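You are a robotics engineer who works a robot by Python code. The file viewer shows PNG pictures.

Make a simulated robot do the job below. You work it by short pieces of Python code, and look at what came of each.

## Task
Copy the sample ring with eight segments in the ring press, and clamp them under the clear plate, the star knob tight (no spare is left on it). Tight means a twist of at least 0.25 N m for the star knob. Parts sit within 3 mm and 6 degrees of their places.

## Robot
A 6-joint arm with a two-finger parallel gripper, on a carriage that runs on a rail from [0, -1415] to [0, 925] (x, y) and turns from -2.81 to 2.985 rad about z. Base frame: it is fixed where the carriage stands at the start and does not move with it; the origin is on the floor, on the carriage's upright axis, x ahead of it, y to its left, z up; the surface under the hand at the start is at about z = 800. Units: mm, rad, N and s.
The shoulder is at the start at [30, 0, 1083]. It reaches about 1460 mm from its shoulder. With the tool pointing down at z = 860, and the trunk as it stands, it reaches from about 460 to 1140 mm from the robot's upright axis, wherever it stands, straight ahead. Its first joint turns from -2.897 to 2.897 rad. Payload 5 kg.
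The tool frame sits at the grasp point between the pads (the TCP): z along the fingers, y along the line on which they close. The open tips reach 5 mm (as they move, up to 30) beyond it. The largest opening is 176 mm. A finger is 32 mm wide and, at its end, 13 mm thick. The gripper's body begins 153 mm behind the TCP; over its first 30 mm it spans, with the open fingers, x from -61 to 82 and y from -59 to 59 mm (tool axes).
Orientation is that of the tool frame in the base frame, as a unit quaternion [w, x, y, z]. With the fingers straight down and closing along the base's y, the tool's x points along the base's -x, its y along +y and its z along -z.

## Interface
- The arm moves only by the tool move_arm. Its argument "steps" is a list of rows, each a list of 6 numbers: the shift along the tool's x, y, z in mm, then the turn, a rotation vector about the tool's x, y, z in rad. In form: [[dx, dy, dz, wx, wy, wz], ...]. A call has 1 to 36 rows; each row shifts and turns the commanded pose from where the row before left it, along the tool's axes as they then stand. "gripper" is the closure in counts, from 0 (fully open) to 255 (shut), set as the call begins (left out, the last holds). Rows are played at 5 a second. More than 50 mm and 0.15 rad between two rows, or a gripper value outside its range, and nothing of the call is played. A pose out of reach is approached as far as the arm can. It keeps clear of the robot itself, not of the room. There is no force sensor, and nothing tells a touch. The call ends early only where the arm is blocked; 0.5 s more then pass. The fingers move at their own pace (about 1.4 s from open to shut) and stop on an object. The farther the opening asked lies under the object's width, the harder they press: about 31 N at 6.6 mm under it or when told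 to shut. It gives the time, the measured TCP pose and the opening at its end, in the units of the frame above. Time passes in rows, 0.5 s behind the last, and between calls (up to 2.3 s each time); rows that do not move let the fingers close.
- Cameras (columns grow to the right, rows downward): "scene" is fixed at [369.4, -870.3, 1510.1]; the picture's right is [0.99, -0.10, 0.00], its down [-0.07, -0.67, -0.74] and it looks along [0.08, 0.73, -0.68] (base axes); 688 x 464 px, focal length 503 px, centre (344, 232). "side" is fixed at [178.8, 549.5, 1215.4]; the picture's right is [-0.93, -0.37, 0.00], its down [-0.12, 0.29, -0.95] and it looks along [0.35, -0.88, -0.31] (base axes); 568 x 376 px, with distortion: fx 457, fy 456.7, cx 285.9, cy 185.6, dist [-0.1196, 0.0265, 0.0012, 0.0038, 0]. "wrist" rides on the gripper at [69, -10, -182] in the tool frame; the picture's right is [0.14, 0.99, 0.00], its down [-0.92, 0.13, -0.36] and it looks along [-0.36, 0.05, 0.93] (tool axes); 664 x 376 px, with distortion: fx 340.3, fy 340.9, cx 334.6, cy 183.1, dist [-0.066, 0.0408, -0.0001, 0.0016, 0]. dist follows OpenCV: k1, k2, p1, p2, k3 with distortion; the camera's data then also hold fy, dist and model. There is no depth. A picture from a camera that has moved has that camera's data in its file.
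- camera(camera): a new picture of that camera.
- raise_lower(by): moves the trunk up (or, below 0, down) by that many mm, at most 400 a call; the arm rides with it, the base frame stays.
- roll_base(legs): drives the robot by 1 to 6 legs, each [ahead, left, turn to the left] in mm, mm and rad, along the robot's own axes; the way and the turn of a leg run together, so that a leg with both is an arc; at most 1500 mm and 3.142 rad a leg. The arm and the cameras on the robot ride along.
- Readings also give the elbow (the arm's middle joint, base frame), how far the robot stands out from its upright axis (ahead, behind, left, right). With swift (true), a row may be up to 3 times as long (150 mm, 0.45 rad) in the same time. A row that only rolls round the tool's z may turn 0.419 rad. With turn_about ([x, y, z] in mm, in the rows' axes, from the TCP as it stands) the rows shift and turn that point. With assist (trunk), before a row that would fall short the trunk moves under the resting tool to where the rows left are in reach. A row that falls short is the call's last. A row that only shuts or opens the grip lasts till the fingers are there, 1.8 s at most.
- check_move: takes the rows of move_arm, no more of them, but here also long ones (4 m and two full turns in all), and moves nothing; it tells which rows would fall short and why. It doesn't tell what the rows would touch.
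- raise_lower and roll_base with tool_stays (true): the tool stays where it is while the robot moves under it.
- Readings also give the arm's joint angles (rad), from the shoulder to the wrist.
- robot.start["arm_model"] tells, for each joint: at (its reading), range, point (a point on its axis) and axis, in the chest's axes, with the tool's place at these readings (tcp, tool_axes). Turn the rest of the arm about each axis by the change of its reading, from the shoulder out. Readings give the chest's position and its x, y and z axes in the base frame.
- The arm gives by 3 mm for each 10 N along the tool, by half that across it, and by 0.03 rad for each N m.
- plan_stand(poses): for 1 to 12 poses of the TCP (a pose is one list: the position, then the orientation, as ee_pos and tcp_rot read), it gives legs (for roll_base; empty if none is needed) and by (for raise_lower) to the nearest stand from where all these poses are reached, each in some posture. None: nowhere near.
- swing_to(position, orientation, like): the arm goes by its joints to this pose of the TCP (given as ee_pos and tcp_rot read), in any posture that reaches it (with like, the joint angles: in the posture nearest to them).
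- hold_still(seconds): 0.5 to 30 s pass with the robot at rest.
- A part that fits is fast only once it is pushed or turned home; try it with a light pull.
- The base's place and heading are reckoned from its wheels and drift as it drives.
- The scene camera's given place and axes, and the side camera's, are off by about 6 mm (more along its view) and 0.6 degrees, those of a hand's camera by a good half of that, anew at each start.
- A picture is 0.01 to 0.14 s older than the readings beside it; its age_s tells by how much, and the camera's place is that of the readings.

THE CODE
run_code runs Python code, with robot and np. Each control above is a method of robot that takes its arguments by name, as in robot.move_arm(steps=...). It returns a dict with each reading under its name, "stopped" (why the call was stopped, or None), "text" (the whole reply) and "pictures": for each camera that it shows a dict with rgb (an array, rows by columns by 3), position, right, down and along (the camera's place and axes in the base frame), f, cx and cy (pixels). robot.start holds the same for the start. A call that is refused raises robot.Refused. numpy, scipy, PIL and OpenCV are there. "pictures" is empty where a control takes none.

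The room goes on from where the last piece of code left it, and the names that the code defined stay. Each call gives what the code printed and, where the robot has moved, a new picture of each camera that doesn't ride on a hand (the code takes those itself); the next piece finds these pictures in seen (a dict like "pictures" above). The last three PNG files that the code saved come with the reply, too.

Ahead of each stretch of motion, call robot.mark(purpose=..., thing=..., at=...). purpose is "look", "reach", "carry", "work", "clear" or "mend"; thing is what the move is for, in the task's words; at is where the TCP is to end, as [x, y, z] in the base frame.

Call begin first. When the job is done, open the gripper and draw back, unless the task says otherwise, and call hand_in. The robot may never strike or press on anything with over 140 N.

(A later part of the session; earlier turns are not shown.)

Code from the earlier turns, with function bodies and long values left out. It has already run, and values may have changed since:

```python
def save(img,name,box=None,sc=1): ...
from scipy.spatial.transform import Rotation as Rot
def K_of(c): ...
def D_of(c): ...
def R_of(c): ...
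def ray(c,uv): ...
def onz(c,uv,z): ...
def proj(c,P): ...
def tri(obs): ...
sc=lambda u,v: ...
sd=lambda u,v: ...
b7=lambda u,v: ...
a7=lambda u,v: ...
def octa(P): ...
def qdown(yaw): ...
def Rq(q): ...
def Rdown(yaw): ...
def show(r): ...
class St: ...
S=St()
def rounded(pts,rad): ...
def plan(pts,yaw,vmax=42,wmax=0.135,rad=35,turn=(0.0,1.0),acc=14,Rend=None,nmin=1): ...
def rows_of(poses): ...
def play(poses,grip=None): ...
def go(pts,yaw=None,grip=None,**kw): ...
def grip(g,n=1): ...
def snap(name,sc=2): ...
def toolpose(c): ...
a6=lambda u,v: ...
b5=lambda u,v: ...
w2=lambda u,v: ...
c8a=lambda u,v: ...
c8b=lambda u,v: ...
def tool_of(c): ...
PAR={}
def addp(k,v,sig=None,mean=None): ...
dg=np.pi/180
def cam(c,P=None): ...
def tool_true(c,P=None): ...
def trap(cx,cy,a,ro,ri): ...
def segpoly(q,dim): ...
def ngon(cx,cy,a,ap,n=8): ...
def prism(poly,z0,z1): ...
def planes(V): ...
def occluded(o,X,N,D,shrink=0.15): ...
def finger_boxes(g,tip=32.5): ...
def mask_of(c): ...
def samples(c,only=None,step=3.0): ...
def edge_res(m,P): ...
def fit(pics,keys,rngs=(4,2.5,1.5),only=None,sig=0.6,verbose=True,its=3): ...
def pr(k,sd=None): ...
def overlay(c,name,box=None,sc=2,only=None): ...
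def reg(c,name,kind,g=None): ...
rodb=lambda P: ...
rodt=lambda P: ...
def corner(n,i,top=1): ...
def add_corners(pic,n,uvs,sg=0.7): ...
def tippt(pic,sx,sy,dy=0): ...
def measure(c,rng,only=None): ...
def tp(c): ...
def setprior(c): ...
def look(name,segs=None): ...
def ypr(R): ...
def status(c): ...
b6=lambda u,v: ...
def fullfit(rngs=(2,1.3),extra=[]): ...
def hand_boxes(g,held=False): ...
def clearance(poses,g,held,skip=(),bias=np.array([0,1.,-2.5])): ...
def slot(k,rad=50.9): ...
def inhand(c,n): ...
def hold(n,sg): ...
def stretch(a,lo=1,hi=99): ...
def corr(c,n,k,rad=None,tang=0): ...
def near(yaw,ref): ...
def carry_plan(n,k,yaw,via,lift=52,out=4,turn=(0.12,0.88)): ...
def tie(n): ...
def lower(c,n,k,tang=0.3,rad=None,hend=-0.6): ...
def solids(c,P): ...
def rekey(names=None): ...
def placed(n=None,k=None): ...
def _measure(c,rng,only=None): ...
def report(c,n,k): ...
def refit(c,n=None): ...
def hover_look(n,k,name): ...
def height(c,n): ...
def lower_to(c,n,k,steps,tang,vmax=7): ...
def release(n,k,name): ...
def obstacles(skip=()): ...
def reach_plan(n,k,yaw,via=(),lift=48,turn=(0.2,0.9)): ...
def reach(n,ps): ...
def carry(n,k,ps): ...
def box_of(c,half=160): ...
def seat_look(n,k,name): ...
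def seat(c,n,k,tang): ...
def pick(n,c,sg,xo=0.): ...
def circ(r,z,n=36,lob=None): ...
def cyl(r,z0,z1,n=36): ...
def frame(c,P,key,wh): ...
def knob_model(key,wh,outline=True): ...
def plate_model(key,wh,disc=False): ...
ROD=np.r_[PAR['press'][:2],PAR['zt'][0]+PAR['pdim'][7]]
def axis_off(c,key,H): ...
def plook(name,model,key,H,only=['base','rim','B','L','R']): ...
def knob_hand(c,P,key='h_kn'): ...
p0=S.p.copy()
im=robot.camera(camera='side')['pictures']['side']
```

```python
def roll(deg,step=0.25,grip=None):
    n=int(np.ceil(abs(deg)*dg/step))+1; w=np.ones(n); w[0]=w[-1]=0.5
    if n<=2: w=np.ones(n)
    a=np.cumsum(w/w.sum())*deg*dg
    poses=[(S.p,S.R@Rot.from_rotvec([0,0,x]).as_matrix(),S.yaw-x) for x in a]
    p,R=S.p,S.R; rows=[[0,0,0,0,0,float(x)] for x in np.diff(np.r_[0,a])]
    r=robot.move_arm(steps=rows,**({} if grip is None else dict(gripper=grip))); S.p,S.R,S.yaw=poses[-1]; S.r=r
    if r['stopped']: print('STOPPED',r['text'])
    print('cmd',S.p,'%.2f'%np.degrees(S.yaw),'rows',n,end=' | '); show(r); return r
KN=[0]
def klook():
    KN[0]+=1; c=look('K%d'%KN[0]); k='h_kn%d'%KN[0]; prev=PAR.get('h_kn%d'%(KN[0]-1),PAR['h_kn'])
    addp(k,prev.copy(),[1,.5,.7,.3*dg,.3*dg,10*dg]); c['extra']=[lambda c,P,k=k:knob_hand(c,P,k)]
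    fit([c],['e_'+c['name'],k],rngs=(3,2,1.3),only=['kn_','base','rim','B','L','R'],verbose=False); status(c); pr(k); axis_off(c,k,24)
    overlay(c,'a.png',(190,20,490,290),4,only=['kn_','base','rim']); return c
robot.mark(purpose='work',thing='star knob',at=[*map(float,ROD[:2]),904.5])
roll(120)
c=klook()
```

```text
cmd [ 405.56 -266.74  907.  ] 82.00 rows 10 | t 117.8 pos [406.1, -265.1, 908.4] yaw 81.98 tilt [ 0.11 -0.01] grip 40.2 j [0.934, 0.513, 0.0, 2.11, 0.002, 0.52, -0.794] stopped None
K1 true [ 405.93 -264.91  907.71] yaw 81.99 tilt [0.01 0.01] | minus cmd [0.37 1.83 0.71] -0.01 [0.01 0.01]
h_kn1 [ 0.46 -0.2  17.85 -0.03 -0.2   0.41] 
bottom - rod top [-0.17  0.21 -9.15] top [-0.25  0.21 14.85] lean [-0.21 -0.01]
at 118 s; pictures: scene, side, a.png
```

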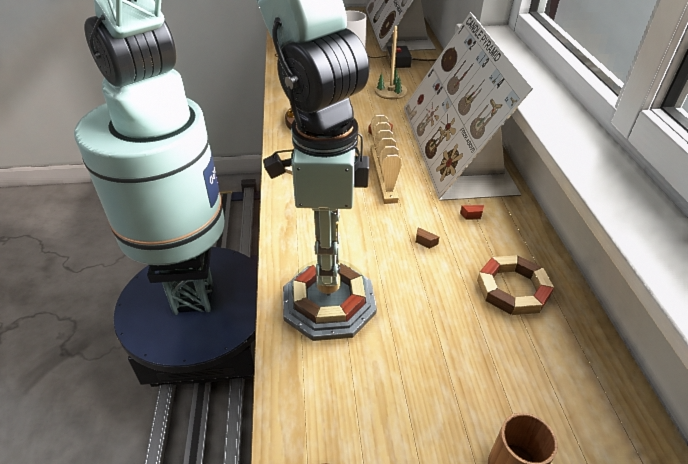

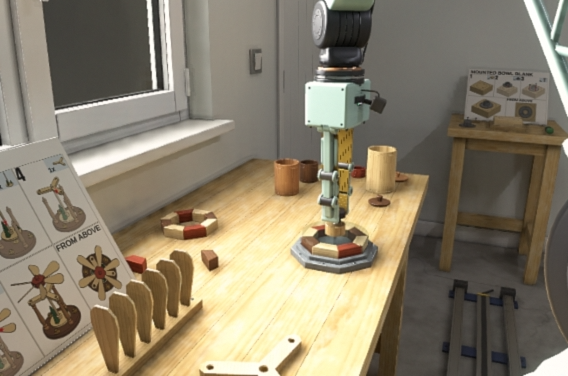

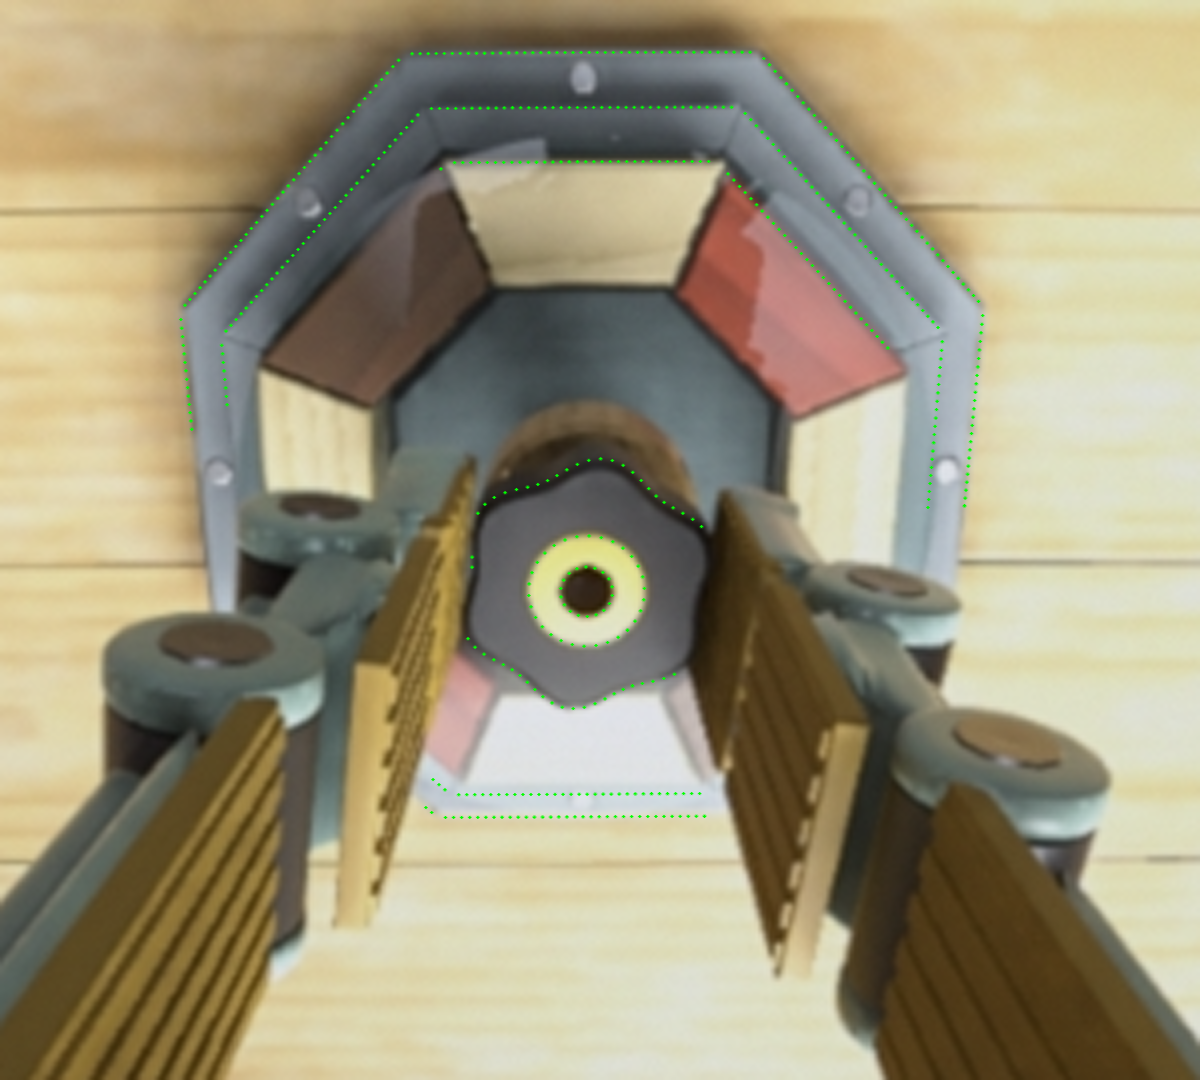

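```python
roll(210,step=0.3)
c=klook()
```

```text
cmd [ 405.56 -266.74  907.  ] -128.00 rows 14 | t 121.0 pos [404.8, -264.2, 906.2] yaw -128.07 tilt [-0.22  0.07] grip 40.2 j [0.935, 0.513, 0.0, 2.11, -0.002, 0.522, 2.876] stopped None
K2 true [ 404.64 -265.1   907.32] yaw -128.06 tilt [ 0.02 -0.03] | minus cmd [-0.92  1.64  0.32] -0.06 [ 0.02 -0.03]
h_kn2 [ 0.49 -0.2  17.75 -0.05 -0.18 -0.07] 
bottom - rod top [-0.61  0.   -9.44] top [-0.55 -0.01 14.55] lean [ 0.16 -0.04]
at 121 s; pictures: scene, side, a.png
```

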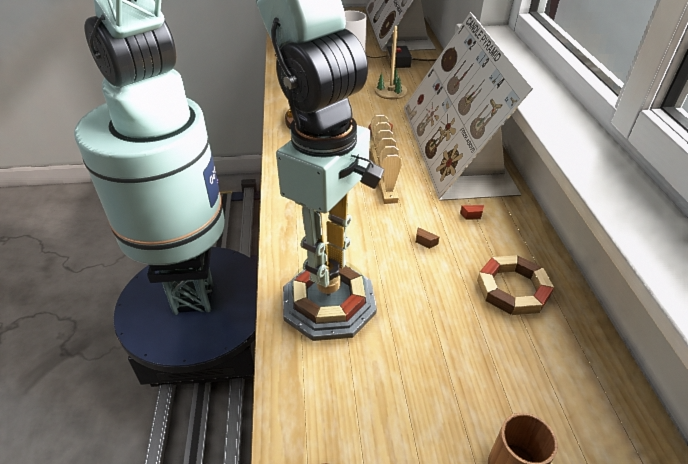

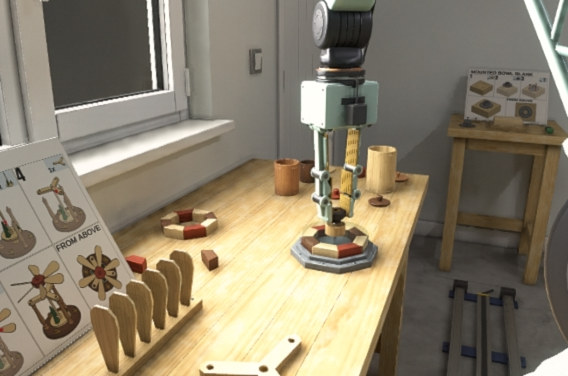

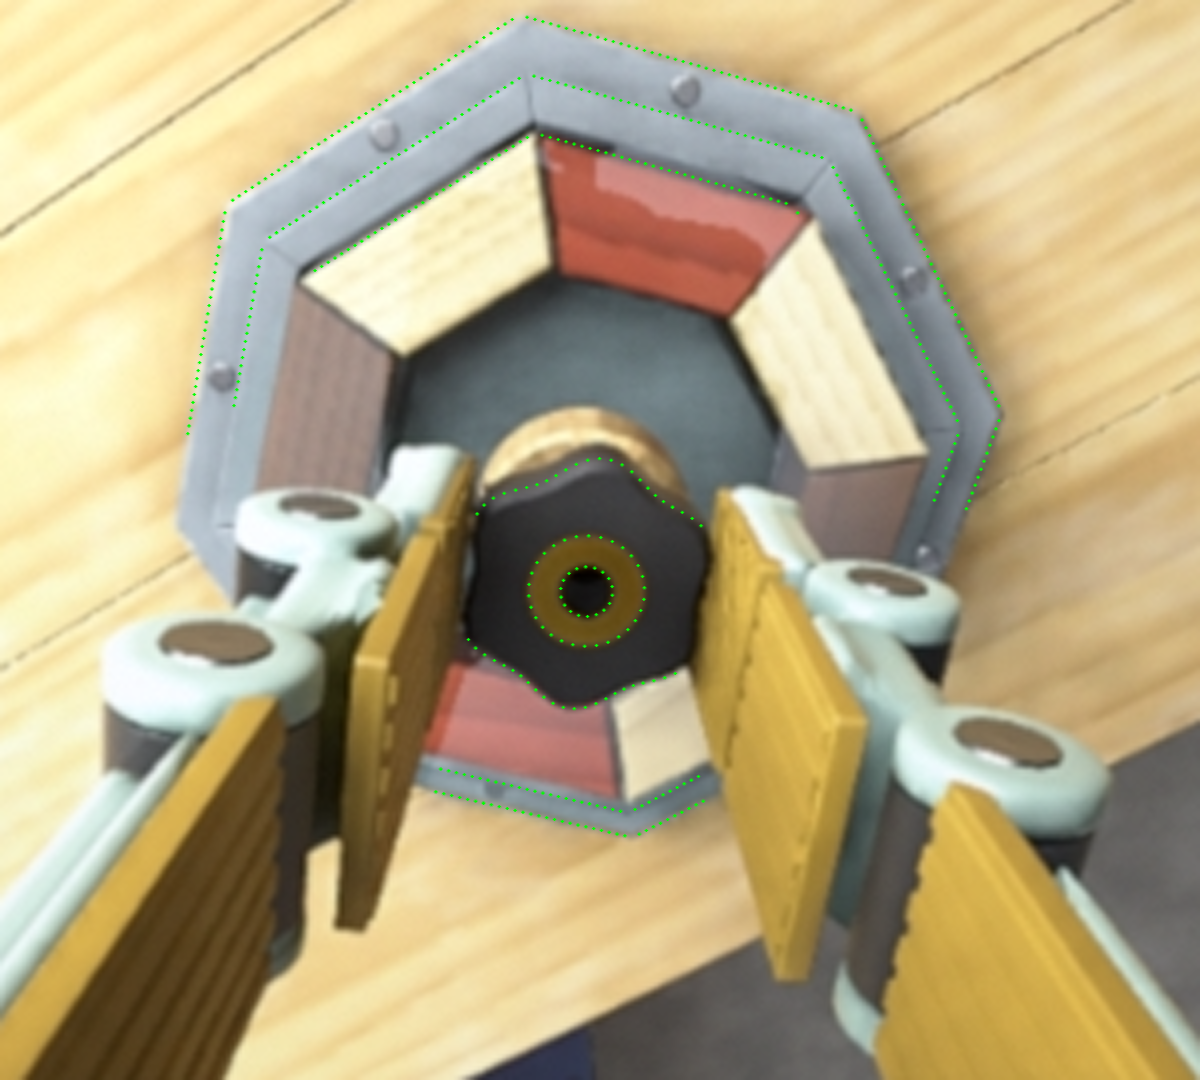

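```python
def rewind(deg=300):
    grip(185); roll(-deg,step=0.4); grip(222); return klook()
c=rewind()
im=robot.camera(camera='side')['pictures']['side']; save(im['rgb'],'b.png',(305,190,365,245),18)
```

```text
cmd [ 405.56 -266.74  907.  ] -128.00 rows 1 | t 121.7 pos [404.5, -264.1, 905.2] yaw -128.17 tilt [-0.22  0.07] grip 48.1 j [0.935, 0.517, 0.0, 2.11, -0.002, 0.52, 2.876] stopped None
cmd [ 405.56 -266.74  907.  ] 172.00 rows 15 | t 125.6 pos [404.3, -264.1, 905.7] yaw 172.13 tilt [-0.24  0.1 ] grip 48.1 j [0.934, 0.515, 0.0, 2.114, -0.007, 0.517, -2.356] stopped None
cmd [ 405.56 -266.74  907.  ] 172.00 rows 1 | t 126.1 pos [405.0, -264.3, 905.7] yaw 172.13 tilt [-0.16  0.01] grip 40.0 j [0.934, 0.515, 0.0, 2.112, -0.005, 0.515, -2.358] stopped None
K3 true [ 405.05 -265.19  906.12] yaw 172.05 tilt [-0.13 -0.09] | minus cmd [-0.5   1.55 -0.88] 0.05 [-0.13 -0.09]
h_kn3 [-0.47 -0.12 17.15 -0.06 -0.25  0.86] 
bottom - rod top [ -0.57   0.55 -10.04] top [-0.51  0.48 13.96] lean [ 0.15 -0.17]
at 126 s; pictures: scene, side, a.png, b.png
```

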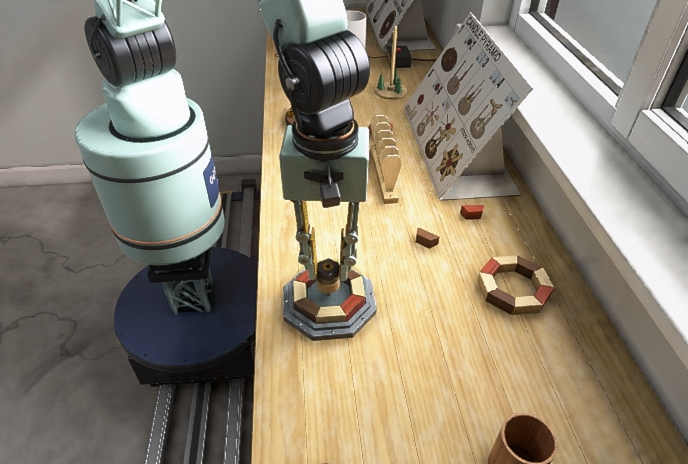

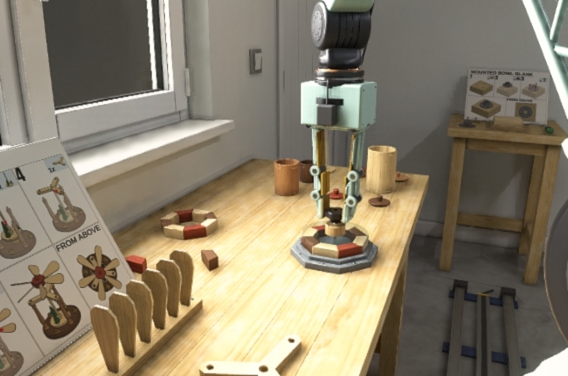

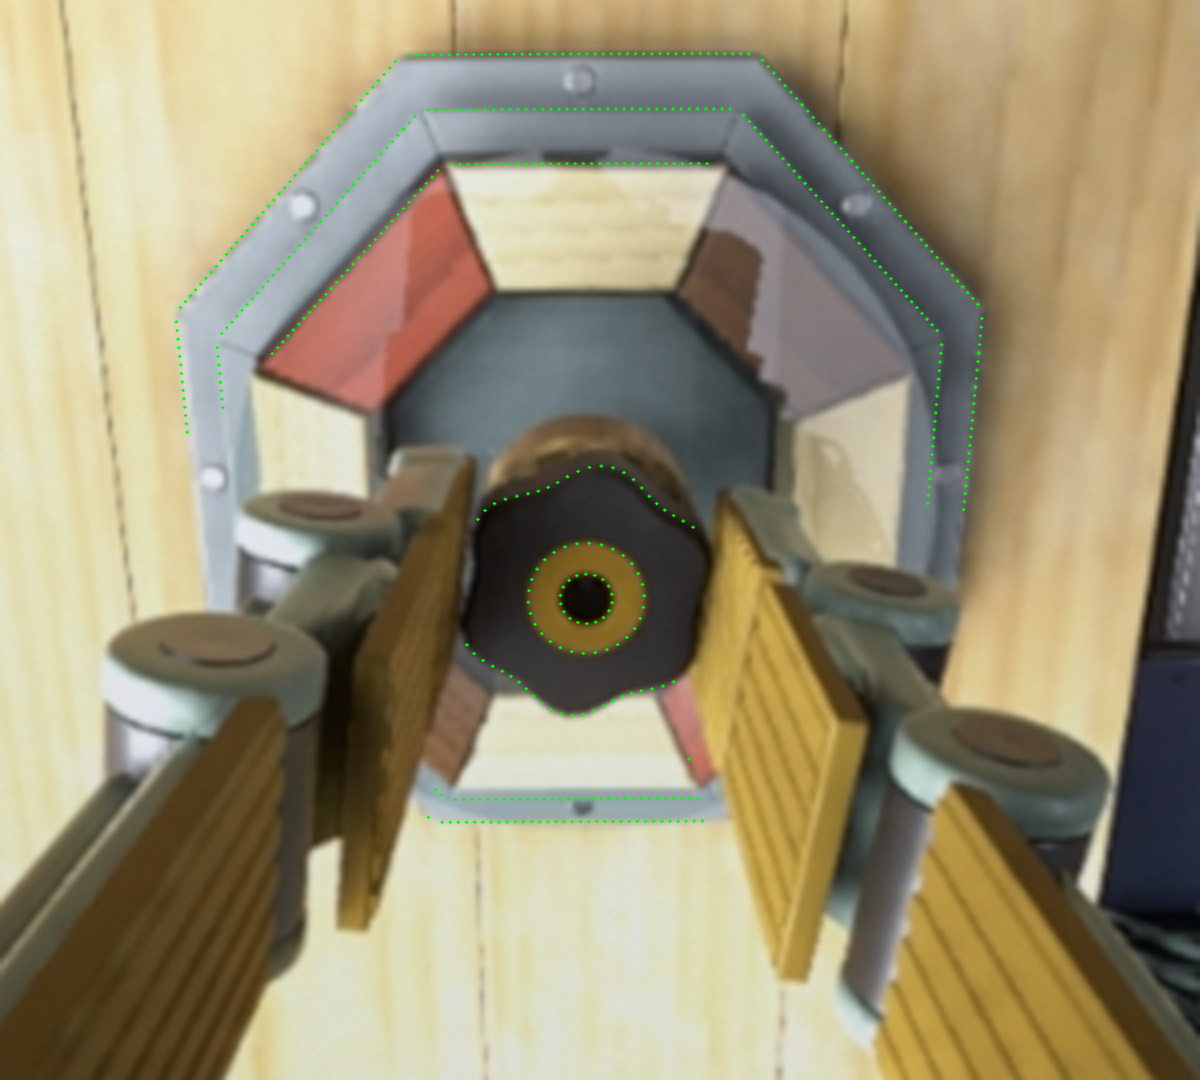

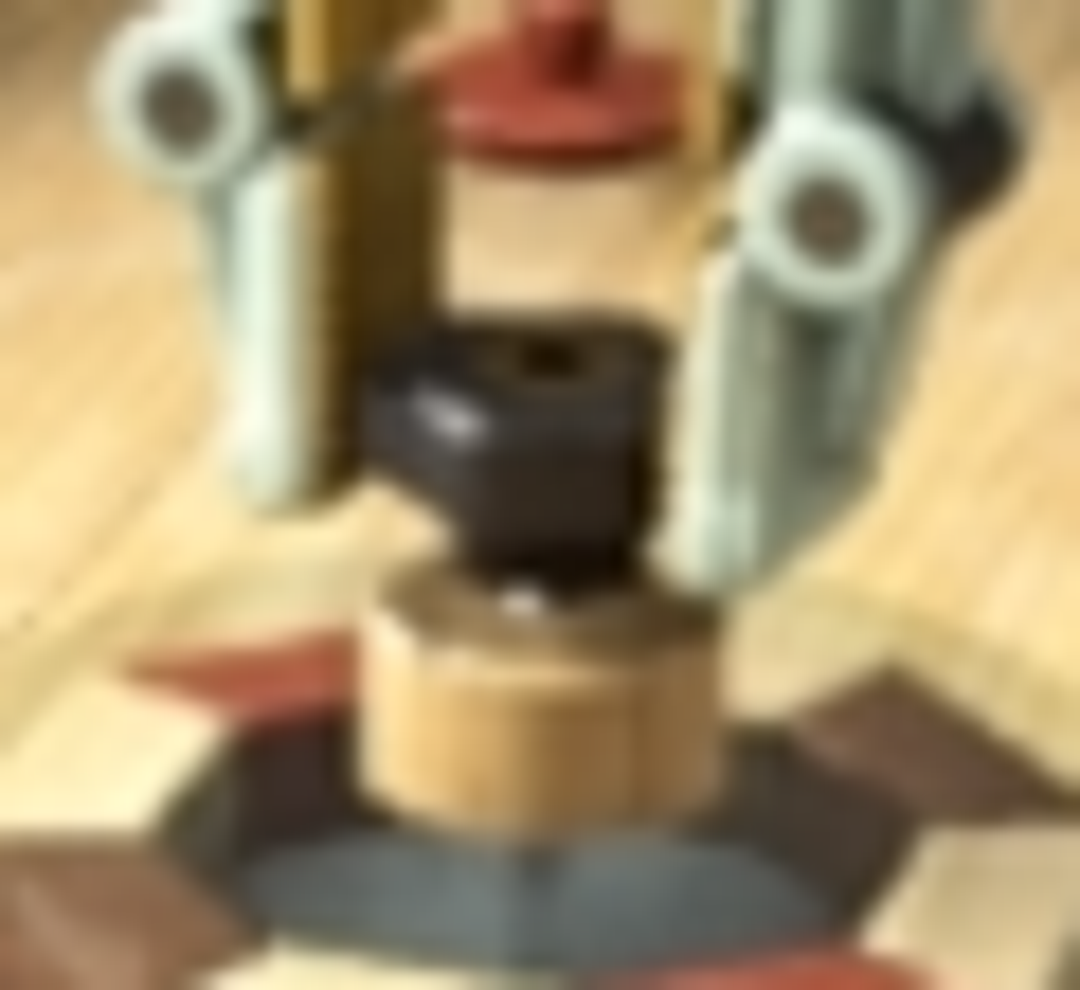

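```python
roll(300,step=0.3)
c=klook()
```

```text
cmd [ 405.56 -266.74  907.  ] -128.00 rows 19 | t 130.3 pos [405.6, -264.2, 904.9] yaw -128.28 tilt [-0.15 -0.07] grip 40.0 j [0.934, 0.517, 0.0, 2.114, -0.003, 0.511, 2.883] stopped None
K4 true [ 405.03 -265.2   904.95] yaw -128.21 tilt [ 0.11 -0.26] | minus cmd [-0.53  1.54 -2.05] -0.21 [ 0.11 -0.26]
h_kn4 [-0.39 -0.2  16.78 -0.1  -0.29  0.79] 
bottom - rod top [ -0.9    0.3  -10.84] top [-0.82  0.37 13.16] lean [0.18 0.15]
at 130 s; pictures: scene, side, a.png
```

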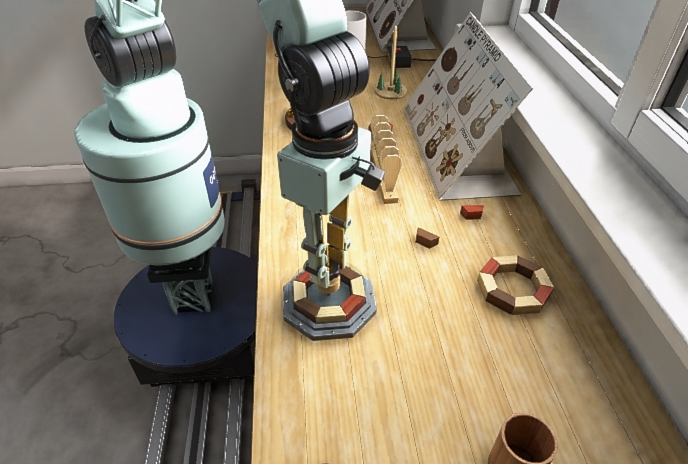

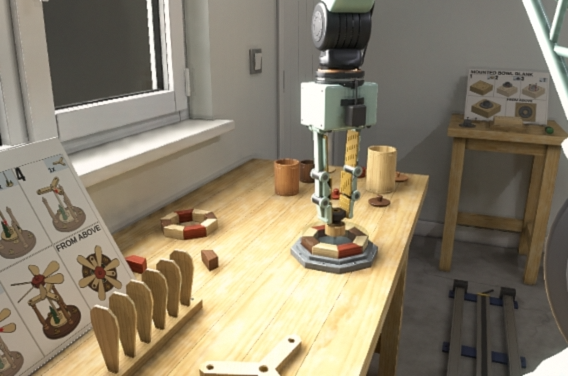

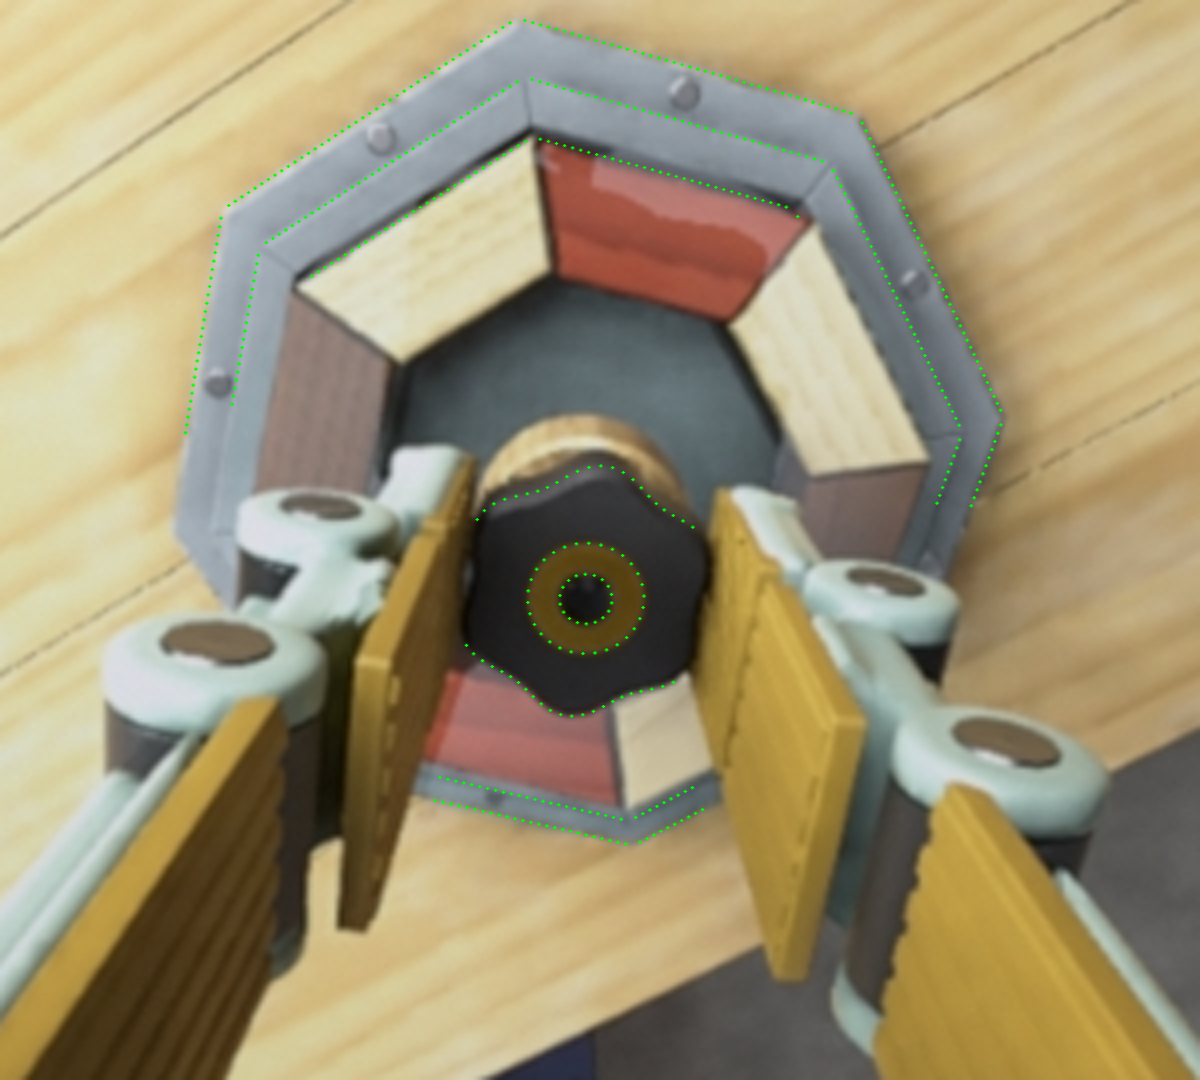

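```python
def rewind(deg=300,g=202):
    grip(185); roll(-deg,step=0.4); grip(g); return klook()
c=rewind()
im=robot.camera(camera='side')['pictures']['side']; save(im['rgb'],'b.png',(305,190,365,245),18)
roll(300,step=0.28)
c=klook()
```

```text
cmd [ 405.56 -266.74  907.  ] -128.00 rows 1 | t 130.8 pos [405.6, -264.2, 905.0] yaw -128.28 tilt [-0.11  0.04] grip 48.4 j [0.934, 0.517, 0.0, 2.114, 0.0, 0.513, 2.88] stopped None
cmd [ 405.56 -266.74  907.  ] 172.00 rows 15 | t 134.8 pos [405.4, -263.9, 905.7] yaw 171.97 tilt [-0.15  0.17] grip 48.4 j [0.934, 0.517, 0.0, 2.11, -0.003, 0.522, -2.356] stopped None
cmd [ 405.56 -266.74  907.  ] 172.00 rows 1 | t 135.3 pos [405.7, -264.1, 905.7] yaw 171.97 tilt [-0.24  0.1 ] grip 40.0 j [0.934, 0.517, 0.0, 2.11, -0.005, 0.522, -2.354] stopped None
K5 true [ 405.17 -265.02  906.27] yaw 171.86 tilt [-0.29  0.09] | minus cmd [-0.39  1.73 -0.73] -0.14 [-0.29  0.09]
h_kn5 [ 0.07 -0.17 17.31 -0.11 -0.21  0.88] 
bottom - rod top [ -0.62   0.29 -10.04] top [-0.46  0.16 13.96] lean [ 0.37 -0.31]
cmd [ 405.56 -266.74  907.  ] -128.00 rows 20 | t 139.7 pos [405.3, -264.5, 904.4] yaw -128.07 tilt [-0.11  0.04] grip 40.0 j [0.935, 0.517, 0.0, 2.114, 0.002, 0.513, 2.875] stopped None
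K6 true [ 404.79 -265.2   904.92] yaw -128.11 tilt [ 0.16 -0.1 ] | minus cmd [-0.77  1.54 -2.08] -0.11 [ 0.16 -0.1 ]
h_kn6 [ 0.1  -0.22 17.27 -0.11 -0.18  1.01] 
bottom - rod top [ -0.69   0.09 -11.36] top [-0.66  0.12 12.64] lean [0.06 0.07]
at 140 s; pictures: scene, side, b.png, a.png
```

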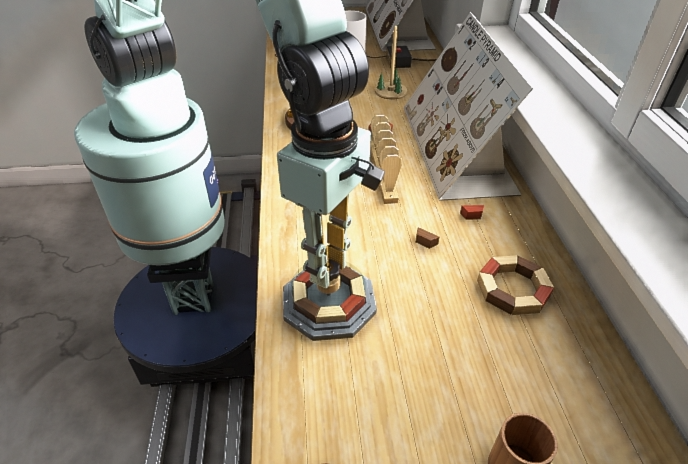

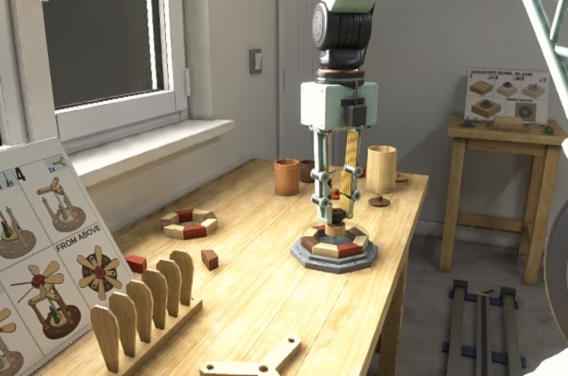

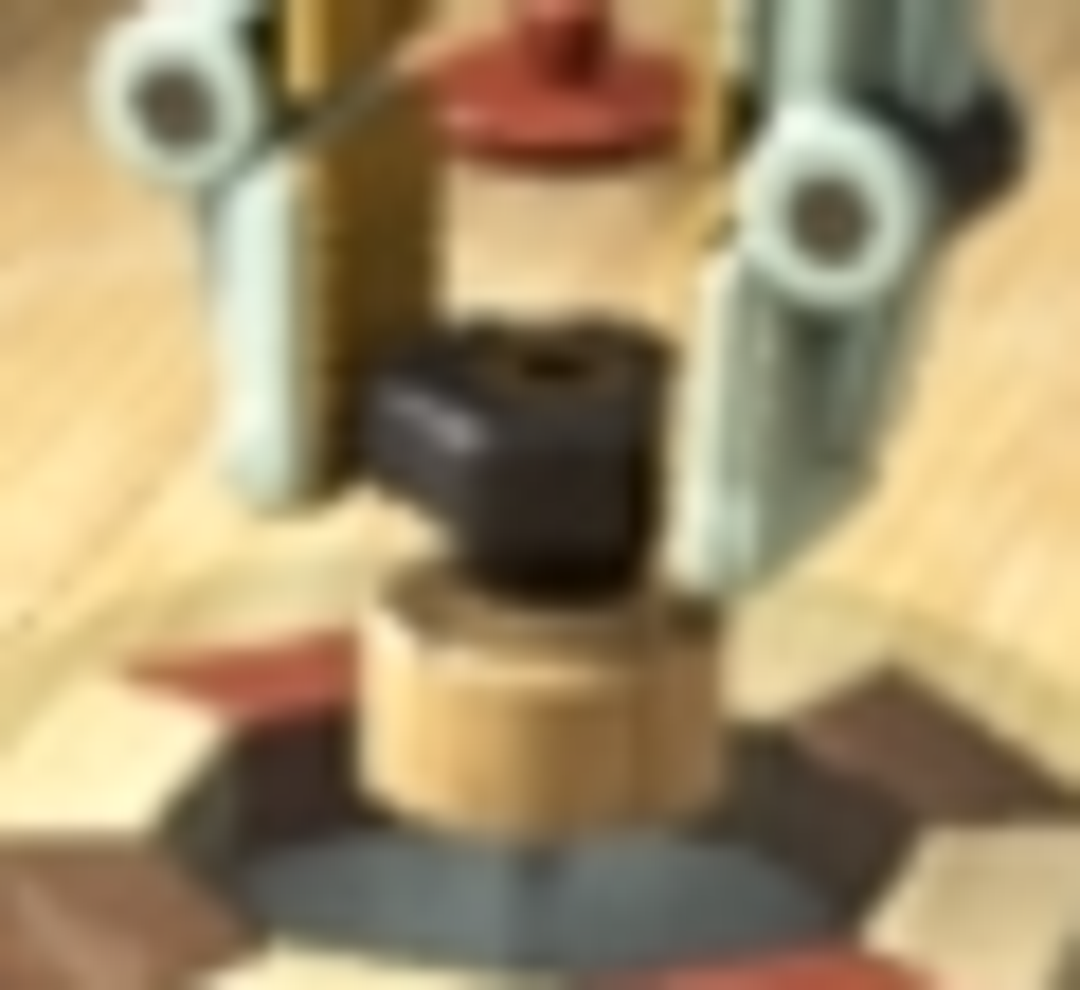

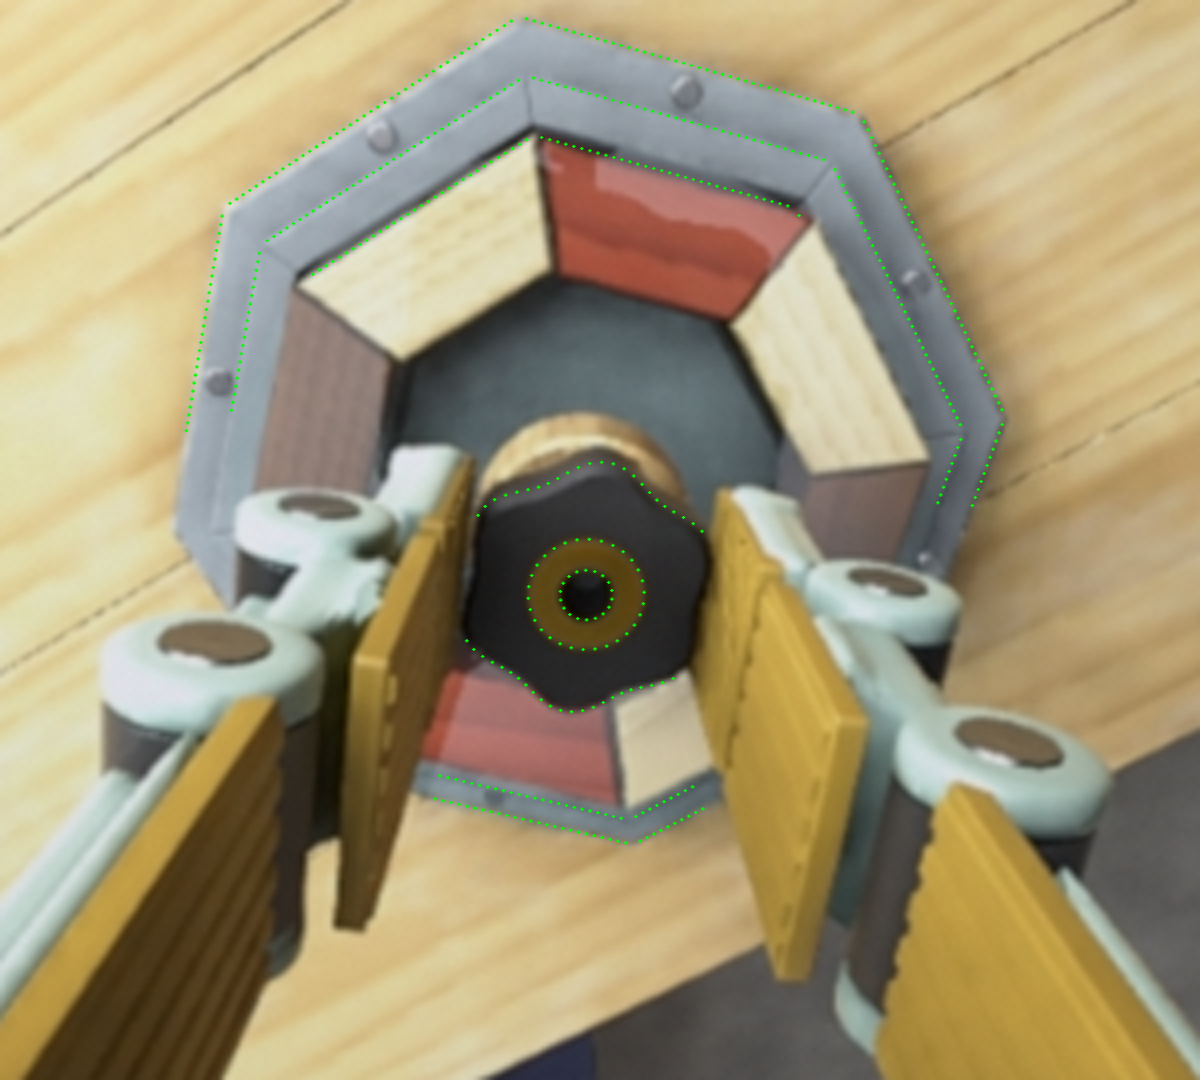

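```python
c=rewind()
im=robot.camera(camera='side')['pictures']['side']; save(im['rgb'],'b.png',(305,190,365,245),18)
def lagdeg(c):
    y=ypr(tool_true(c)[1])[0]; return (y-np.degrees(S.yaw)+180)%360-180
a0=PAR['h_kn%d'%KN[0]][5]
for dd in [100,70,65,65]:
    roll(dd,step=0.25); c=klook()
    sl=np.degrees(PAR['h_kn%d'%KN[0]][5]-a0); print('LAG %.2f slip %.1f'%(lagdeg(c),sl))
    if lagdeg(c)>0.2 or abs(sl)>1.5: break
```

```text
cmd [ 405.56 -266.74  907.  ] -128.00 rows 1 | t 140.2 pos [405.2, -264.5, 904.5] yaw -128.17 tilt [-0.11  0.04] grip 47.8 j [0.935, 0.517, 0.0, 2.114, 0.0, 0.513, 2.876] stopped None
cmd [ 405.56 -266.74  907.  ] 172.00 rows 15 | t 144.2 pos [404.6, -265.2, 905.5] yaw 172.46 tilt [-0.24  0.1 ] grip 47.8 j [0.934, 0.517, 0.0, 2.112, -0.003, 0.518, -2.361] stopped None
cmd [ 405.56 -266.74  907.  ] 172.00 rows 1 | t 144.9 pos [405.0, -265.2, 905.6] yaw 171.81 tilt [-0.08  0.09] grip 39.9 j [0.934, 0.515, 0.0, 2.112, -0.003, 0.518, -2.354] stopped None
K7 true [ 405.1  -264.96  905.99] yaw 171.76 tilt [-0.11  0.05] | minus cmd [-0.46  1.78 -1.01] -0.24 [-0.11  0.05]
h_kn7 [ 0.26 -0.17 17.87 -0.12 -0.08  0.72] 
bottom - rod top [ -0.61   0.08 -10.89] top [-0.51  0.02 13.11] lean [ 0.22 -0.15]
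cmd [ 405.56 -266.74  907.  ] 72.00 rows 8 | t 146.9 pos [405.0, -265.5, 905.3] yaw 71.70 tilt [0.15 0.21] grip 39.9 j [0.937, 0.515, 0.0, 2.112, 0.009, 0.515, -0.623] stopped None
K8 true [ 405.46 -265.04  904.71] yaw 71.75 tilt [0.2  0.19] | minus cmd [-0.1   1.7  -2.29] -0.25 [0.2  0.19]
h_kn8 [ 0.28 -0.2  17.66 -0.14 -0.13  1.41] 
bottom - rod top [ -0.36   0.28 -11.95] top [-0.51  0.16 12.04] lean [-0.36 -0.29]
LAG -0.25 slip 0.7
cmd [ 405.56 -266.74  907.  ] 2.00 rows 6 | t 148.4 pos [404.9, -265.2, 905.0] yaw 1.62 tilt [-0.07 -0.73] grip 39.9 j [0.93, 0.513, 0.0, 2.121, -0.017, 0.499, 0.632] stopped None
K9 true [ 405.52 -264.92  905.02] yaw 1.71 tilt [-0.08 -0.64] | minus cmd [-0.04  1.82 -1.98] -0.29 [-0.08 -0.64]
h_kn9 [ 0.08 -0.24 18.03 -0.15 -0.04  1.13] 
bottom - rod top [ -0.43  -0.09 -12.02] top [-0.46  0.19 11.98] lean [-0.07  0.67]
LAG -0.29 slip 0.4
cmd [ 405.56 -266.74  907.  ] -63.00 rows 6 | t 150.0 pos [405.6, -264.1, 904.2] yaw -63.40 tilt [-0.89 -0.21] grip 39.9 j [0.927, 0.518, 0.0, 2.11, -0.03, 0.52, 1.78] stopped None
K10 true [ 405.41 -265.16  903.91] yaw -63.49 tilt [-0.75 -0.38] | minus cmd [-0.14  1.58 -3.09] -0.49 [-0.75 -0.38]
h_kn10 [-0.01 -0.25 17.85 -0.17 -0.08  1.62] 
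bottom - rod top [ -0.96  -0.07 -12.95] top [-0.64  0.17 11.05] lean [0.75 0.57]
LAG -0.49 slip 0.9
cmd [ 405.56 -266.74  907.  ] -128.00 rows 6 | t 152.0 pos [405.3, -264.1, 904.1] yaw -128.28 tilt [-0.14  0.29] grip 39.9 j [0.935, 0.517, 0.0, 2.112, 0.0, 0.515, 2.878] stopped None
K11 true [ 404.8  -265.22  904.87] yaw -128.27 tilt [0.03 0.01] | minus cmd [-0.76  1.52 -2.13] -0.27 [0.03 0.01]
h_kn11 [ 0.2  -0.23 17.94 -0.19 -0.04  0.41] 
bottom - rod top [ -0.65   0.03 -12.08] top [-0.6   0.08 11.92] lean [0.12 0.12]
LAG -0.27 slip -0.3
at 152 s; pictures: scene, side, b.png, a.png
```

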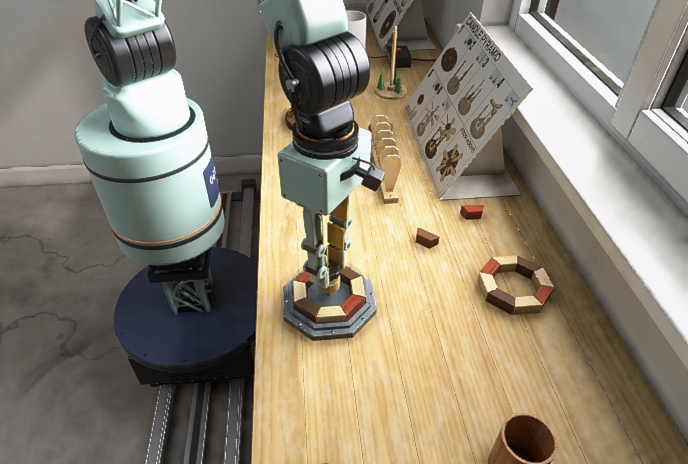

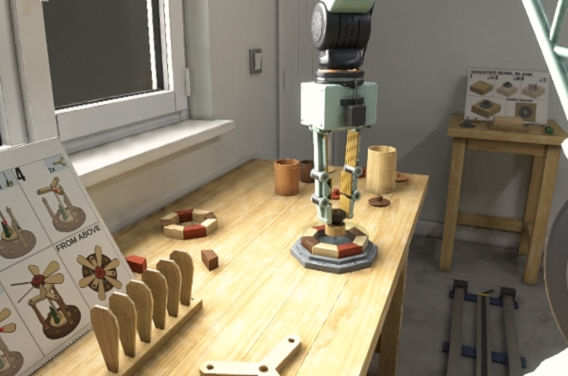

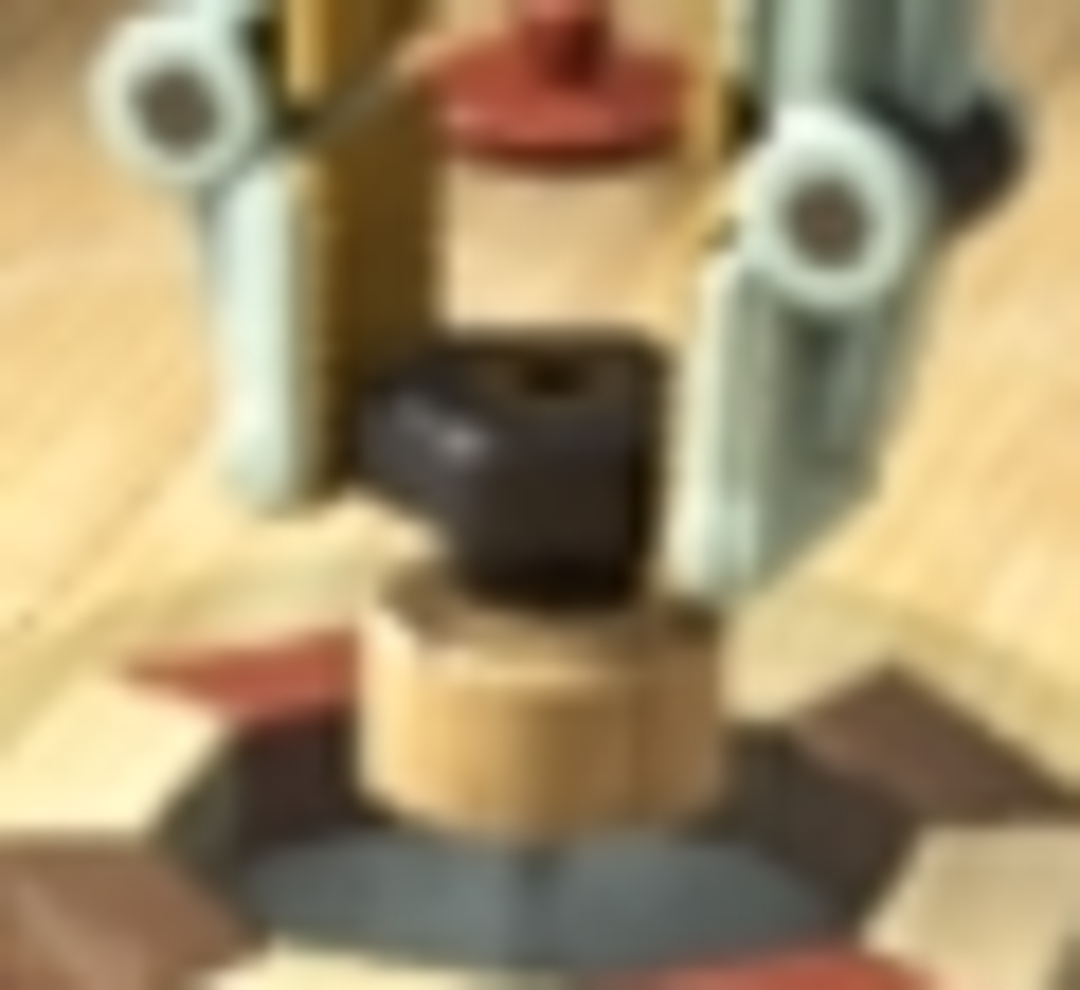

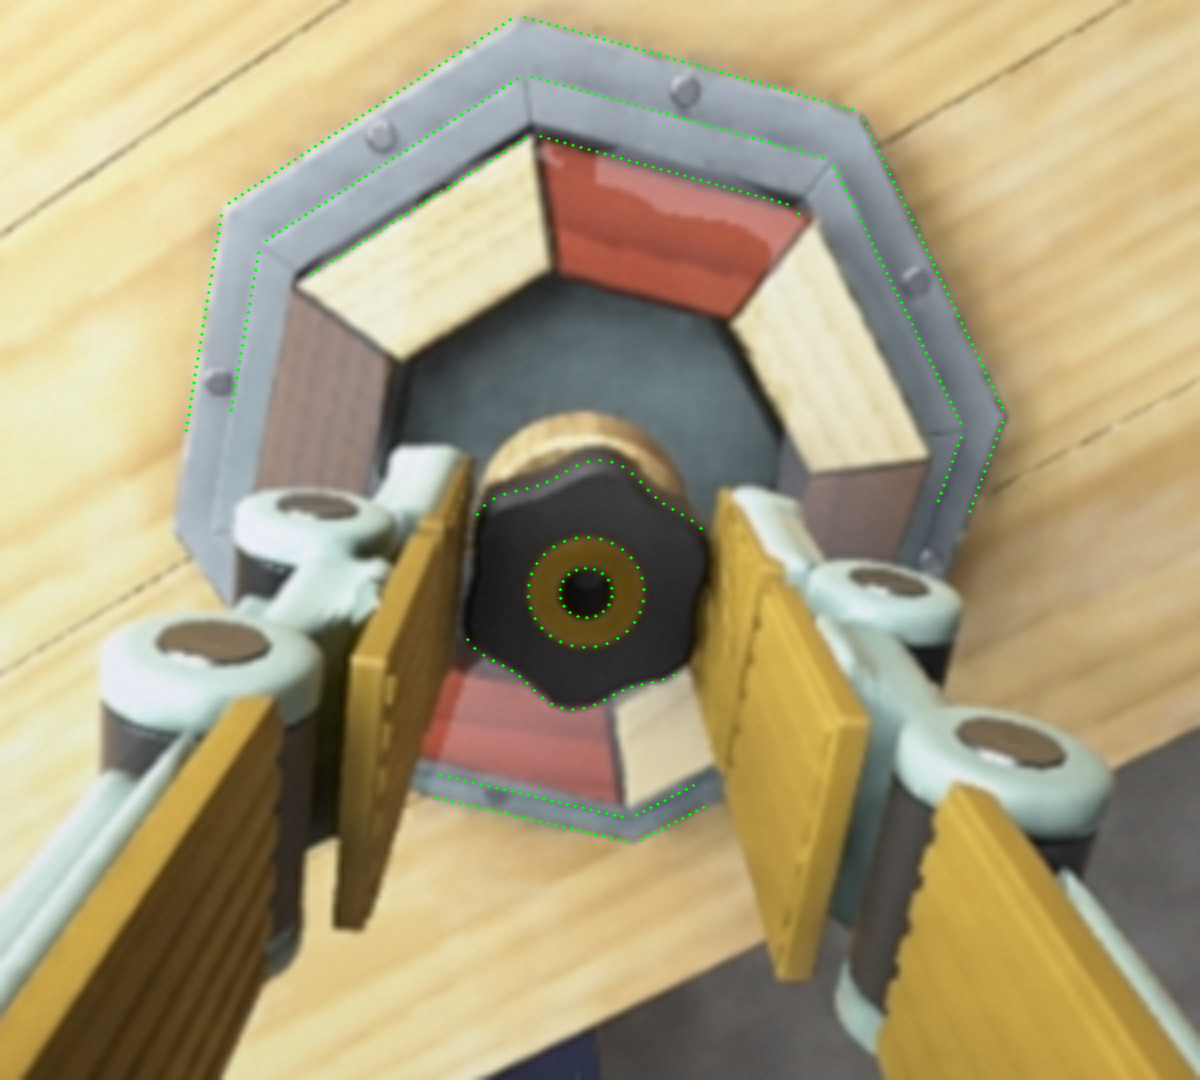

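```python
c=rewind()
im=robot.camera(camera='side')['pictures']['side']; save(im['rgb'],'b.png',(305,190,365,245),18)
a0=PAR['h_kn%d'%KN[0]][5]
for dd in [50]*6:
    roll(dd,step=0.22); c=klook()
    sl=np.degrees(PAR['h_kn%d'%KN[0]][5]-a0); print('LAG %.2f slip %.1f'%(lagdeg(c),sl))
    if lagdeg(c)>0.1 or abs(sl)>1.5: break
```

```text
cmd [ 405.56 -266.74  907.  ] -128.00 rows 1 | t 153.6 pos [404.4, -264.8, 905.1] yaw -128.28 tilt [-0.07  0.15] grip 48.2 j [0.935, 0.515, 0.0, 2.112, 0.0, 0.517, 2.878] stopped None
cmd [ 405.56 -266.74  907.  ] 172.00 rows 15 | t 157.6 pos [403.9, -264.7, 905.1] yaw 171.97 tilt [-0.23  0.26] grip 48.2 j [0.935, 0.515, 0.0, 2.11, -0.002, 0.52, -2.361] stopped None
cmd [ 405.56 -266.74  907.  ] 172.00 rows 1 | t 158.5 pos [404.5, -264.7, 905.1] yaw 171.56 tilt [-0.15  0.17] grip 40.1 j [0.934, 0.517, 0.0, 2.11, 0.0, 0.52, -2.354] stopped None
K12 true [ 405.13 -265.05  906.11] yaw 171.60 tilt [-0.09  0.11] | minus cmd [-0.43  1.69 -0.89] -0.40 [-0.09  0.11]
h_kn12 [ 0.27 -0.2  18.71 -0.21  0.06  0.59] 
bottom - rod top [ -0.58  -0.04 -11.61] top [-0.45 -0.07 12.39] lean [ 0.31 -0.08]
cmd [ 405.56 -266.74  907.  ] 122.00 rows 5 | t 159.9 pos [404.5, -264.9, 904.9] yaw 121.80 tilt [0.24 0.42] grip 40.1 j [0.937, 0.517, 0.0, 2.11, 0.01, 0.518, -1.497] stopped None
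K13 true [ 405.22 -265.27  906.03] yaw 121.75 tilt [0.31 0.33] | minus cmd [-0.34  1.47 -0.97] -0.25 [0.31 0.33]
h_kn13 [ 0.22 -0.17 18.78 -0.19  0.04  0.37] 
bottom - rod top [ -0.41   0.02 -11.76] top [-0.48 -0.18 12.24] lean [-0.17 -0.47]
LAG -0.25 slip -0.2
cmd [ 405.56 -266.74  907.  ] 72.00 rows 5 | t 161.2 pos [404.7, -264.9, 904.7] yaw 71.94 tilt [-0.29  0.39] grip 40.1 j [0.934, 0.517, 0.0, 2.108, -0.002, 0.522, -0.613] stopped None
K14 true [ 405.7  -265.03  904.97] yaw 71.86 tilt [-0.22  0.26] | minus cmd [ 0.15  1.71 -2.03] -0.14 [-0.22  0.26]
h_kn14 [ 0.36 -0.21 18.56 -0.21 -0.04  0.85] 
bottom - rod top [ -0.53   0.39 -12.59] top [-0.48  0.2  11.4 ] lean [ 0.12 -0.44]
LAG -0.14 slip 0.3
cmd [ 405.56 -266.74  907.  ] 22.00 rows 5 | t 162.5 pos [404.5, -264.9, 904.6] yaw 21.76 tilt [0.06 0.09] grip 40.1 j [0.935, 0.515, 0.0, 2.112, 0.003, 0.515, 0.257] stopped None
K15 true [ 405.69 -265.27  904.93] yaw 21.68 tilt [0.05 0.08] | minus cmd [ 0.13  1.47 -2.07] -0.32 [0.05 0.08]
h_kn15 [ 0.27 -0.2  18.63 -0.21 -0.08  0.21] 
bottom - rod top [ -0.18   0.21 -12.71] top [-0.29  0.17 11.29] lean [-0.27 -0.08]
LAG -0.32 slip -0.4
cmd [ 405.56 -266.74  907.  ] -28.00 rows 5 | t 163.8 pos [405.7, -265.5, 904.9] yaw -27.99 tilt [0.12 0.47] grip 40.1 j [0.939, 0.517, 0.0, 2.11, 0.014, 0.518, 1.114] stopped None
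K16 true [ 405.29 -265.57  905.32] yaw -28.02 tilt [0.11 0.44] | minus cmd [-0.27  1.17 -1.68] -0.02 [0.11 0.44]
h_kn16 [ 0.36 -0.27 18.49 -0.2  -0.15  0.04] 
bottom - rod top [ -0.36   0.34 -12.17] top [-0.45  0.25 11.83] lean [-0.22 -0.21]
LAG -0.02 slip -0.6
cmd [ 405.56 -266.74  907.  ] -78.00 rows 5 | t 165.1 pos [405.6, -265.4, 904.9] yaw -77.94 tilt [-0.01  0.11] grip 38.7 j [0.935, 0.517, 0.0, 2.112, 0.002, 0.515, 2.0] stopped None
K17 true [ 405.07 -265.36  904.72] yaw -77.90 tilt [-0.02  0.02] | minus cmd [-0.48  1.38 -2.28] 0.10 [-0.02  0.02]
h_kn17 [ 0.49 -0.31 18.51 -0.21 -0.14  4.69] 
bottom - rod top [ -0.27   0.21 -12.8 ] top [-0.22  0.3  11.2 ] lean [0.12 0.21]
LAG 0.10 slip 4.1
at 165 s; pictures: scene, side, b.png, a.png
```

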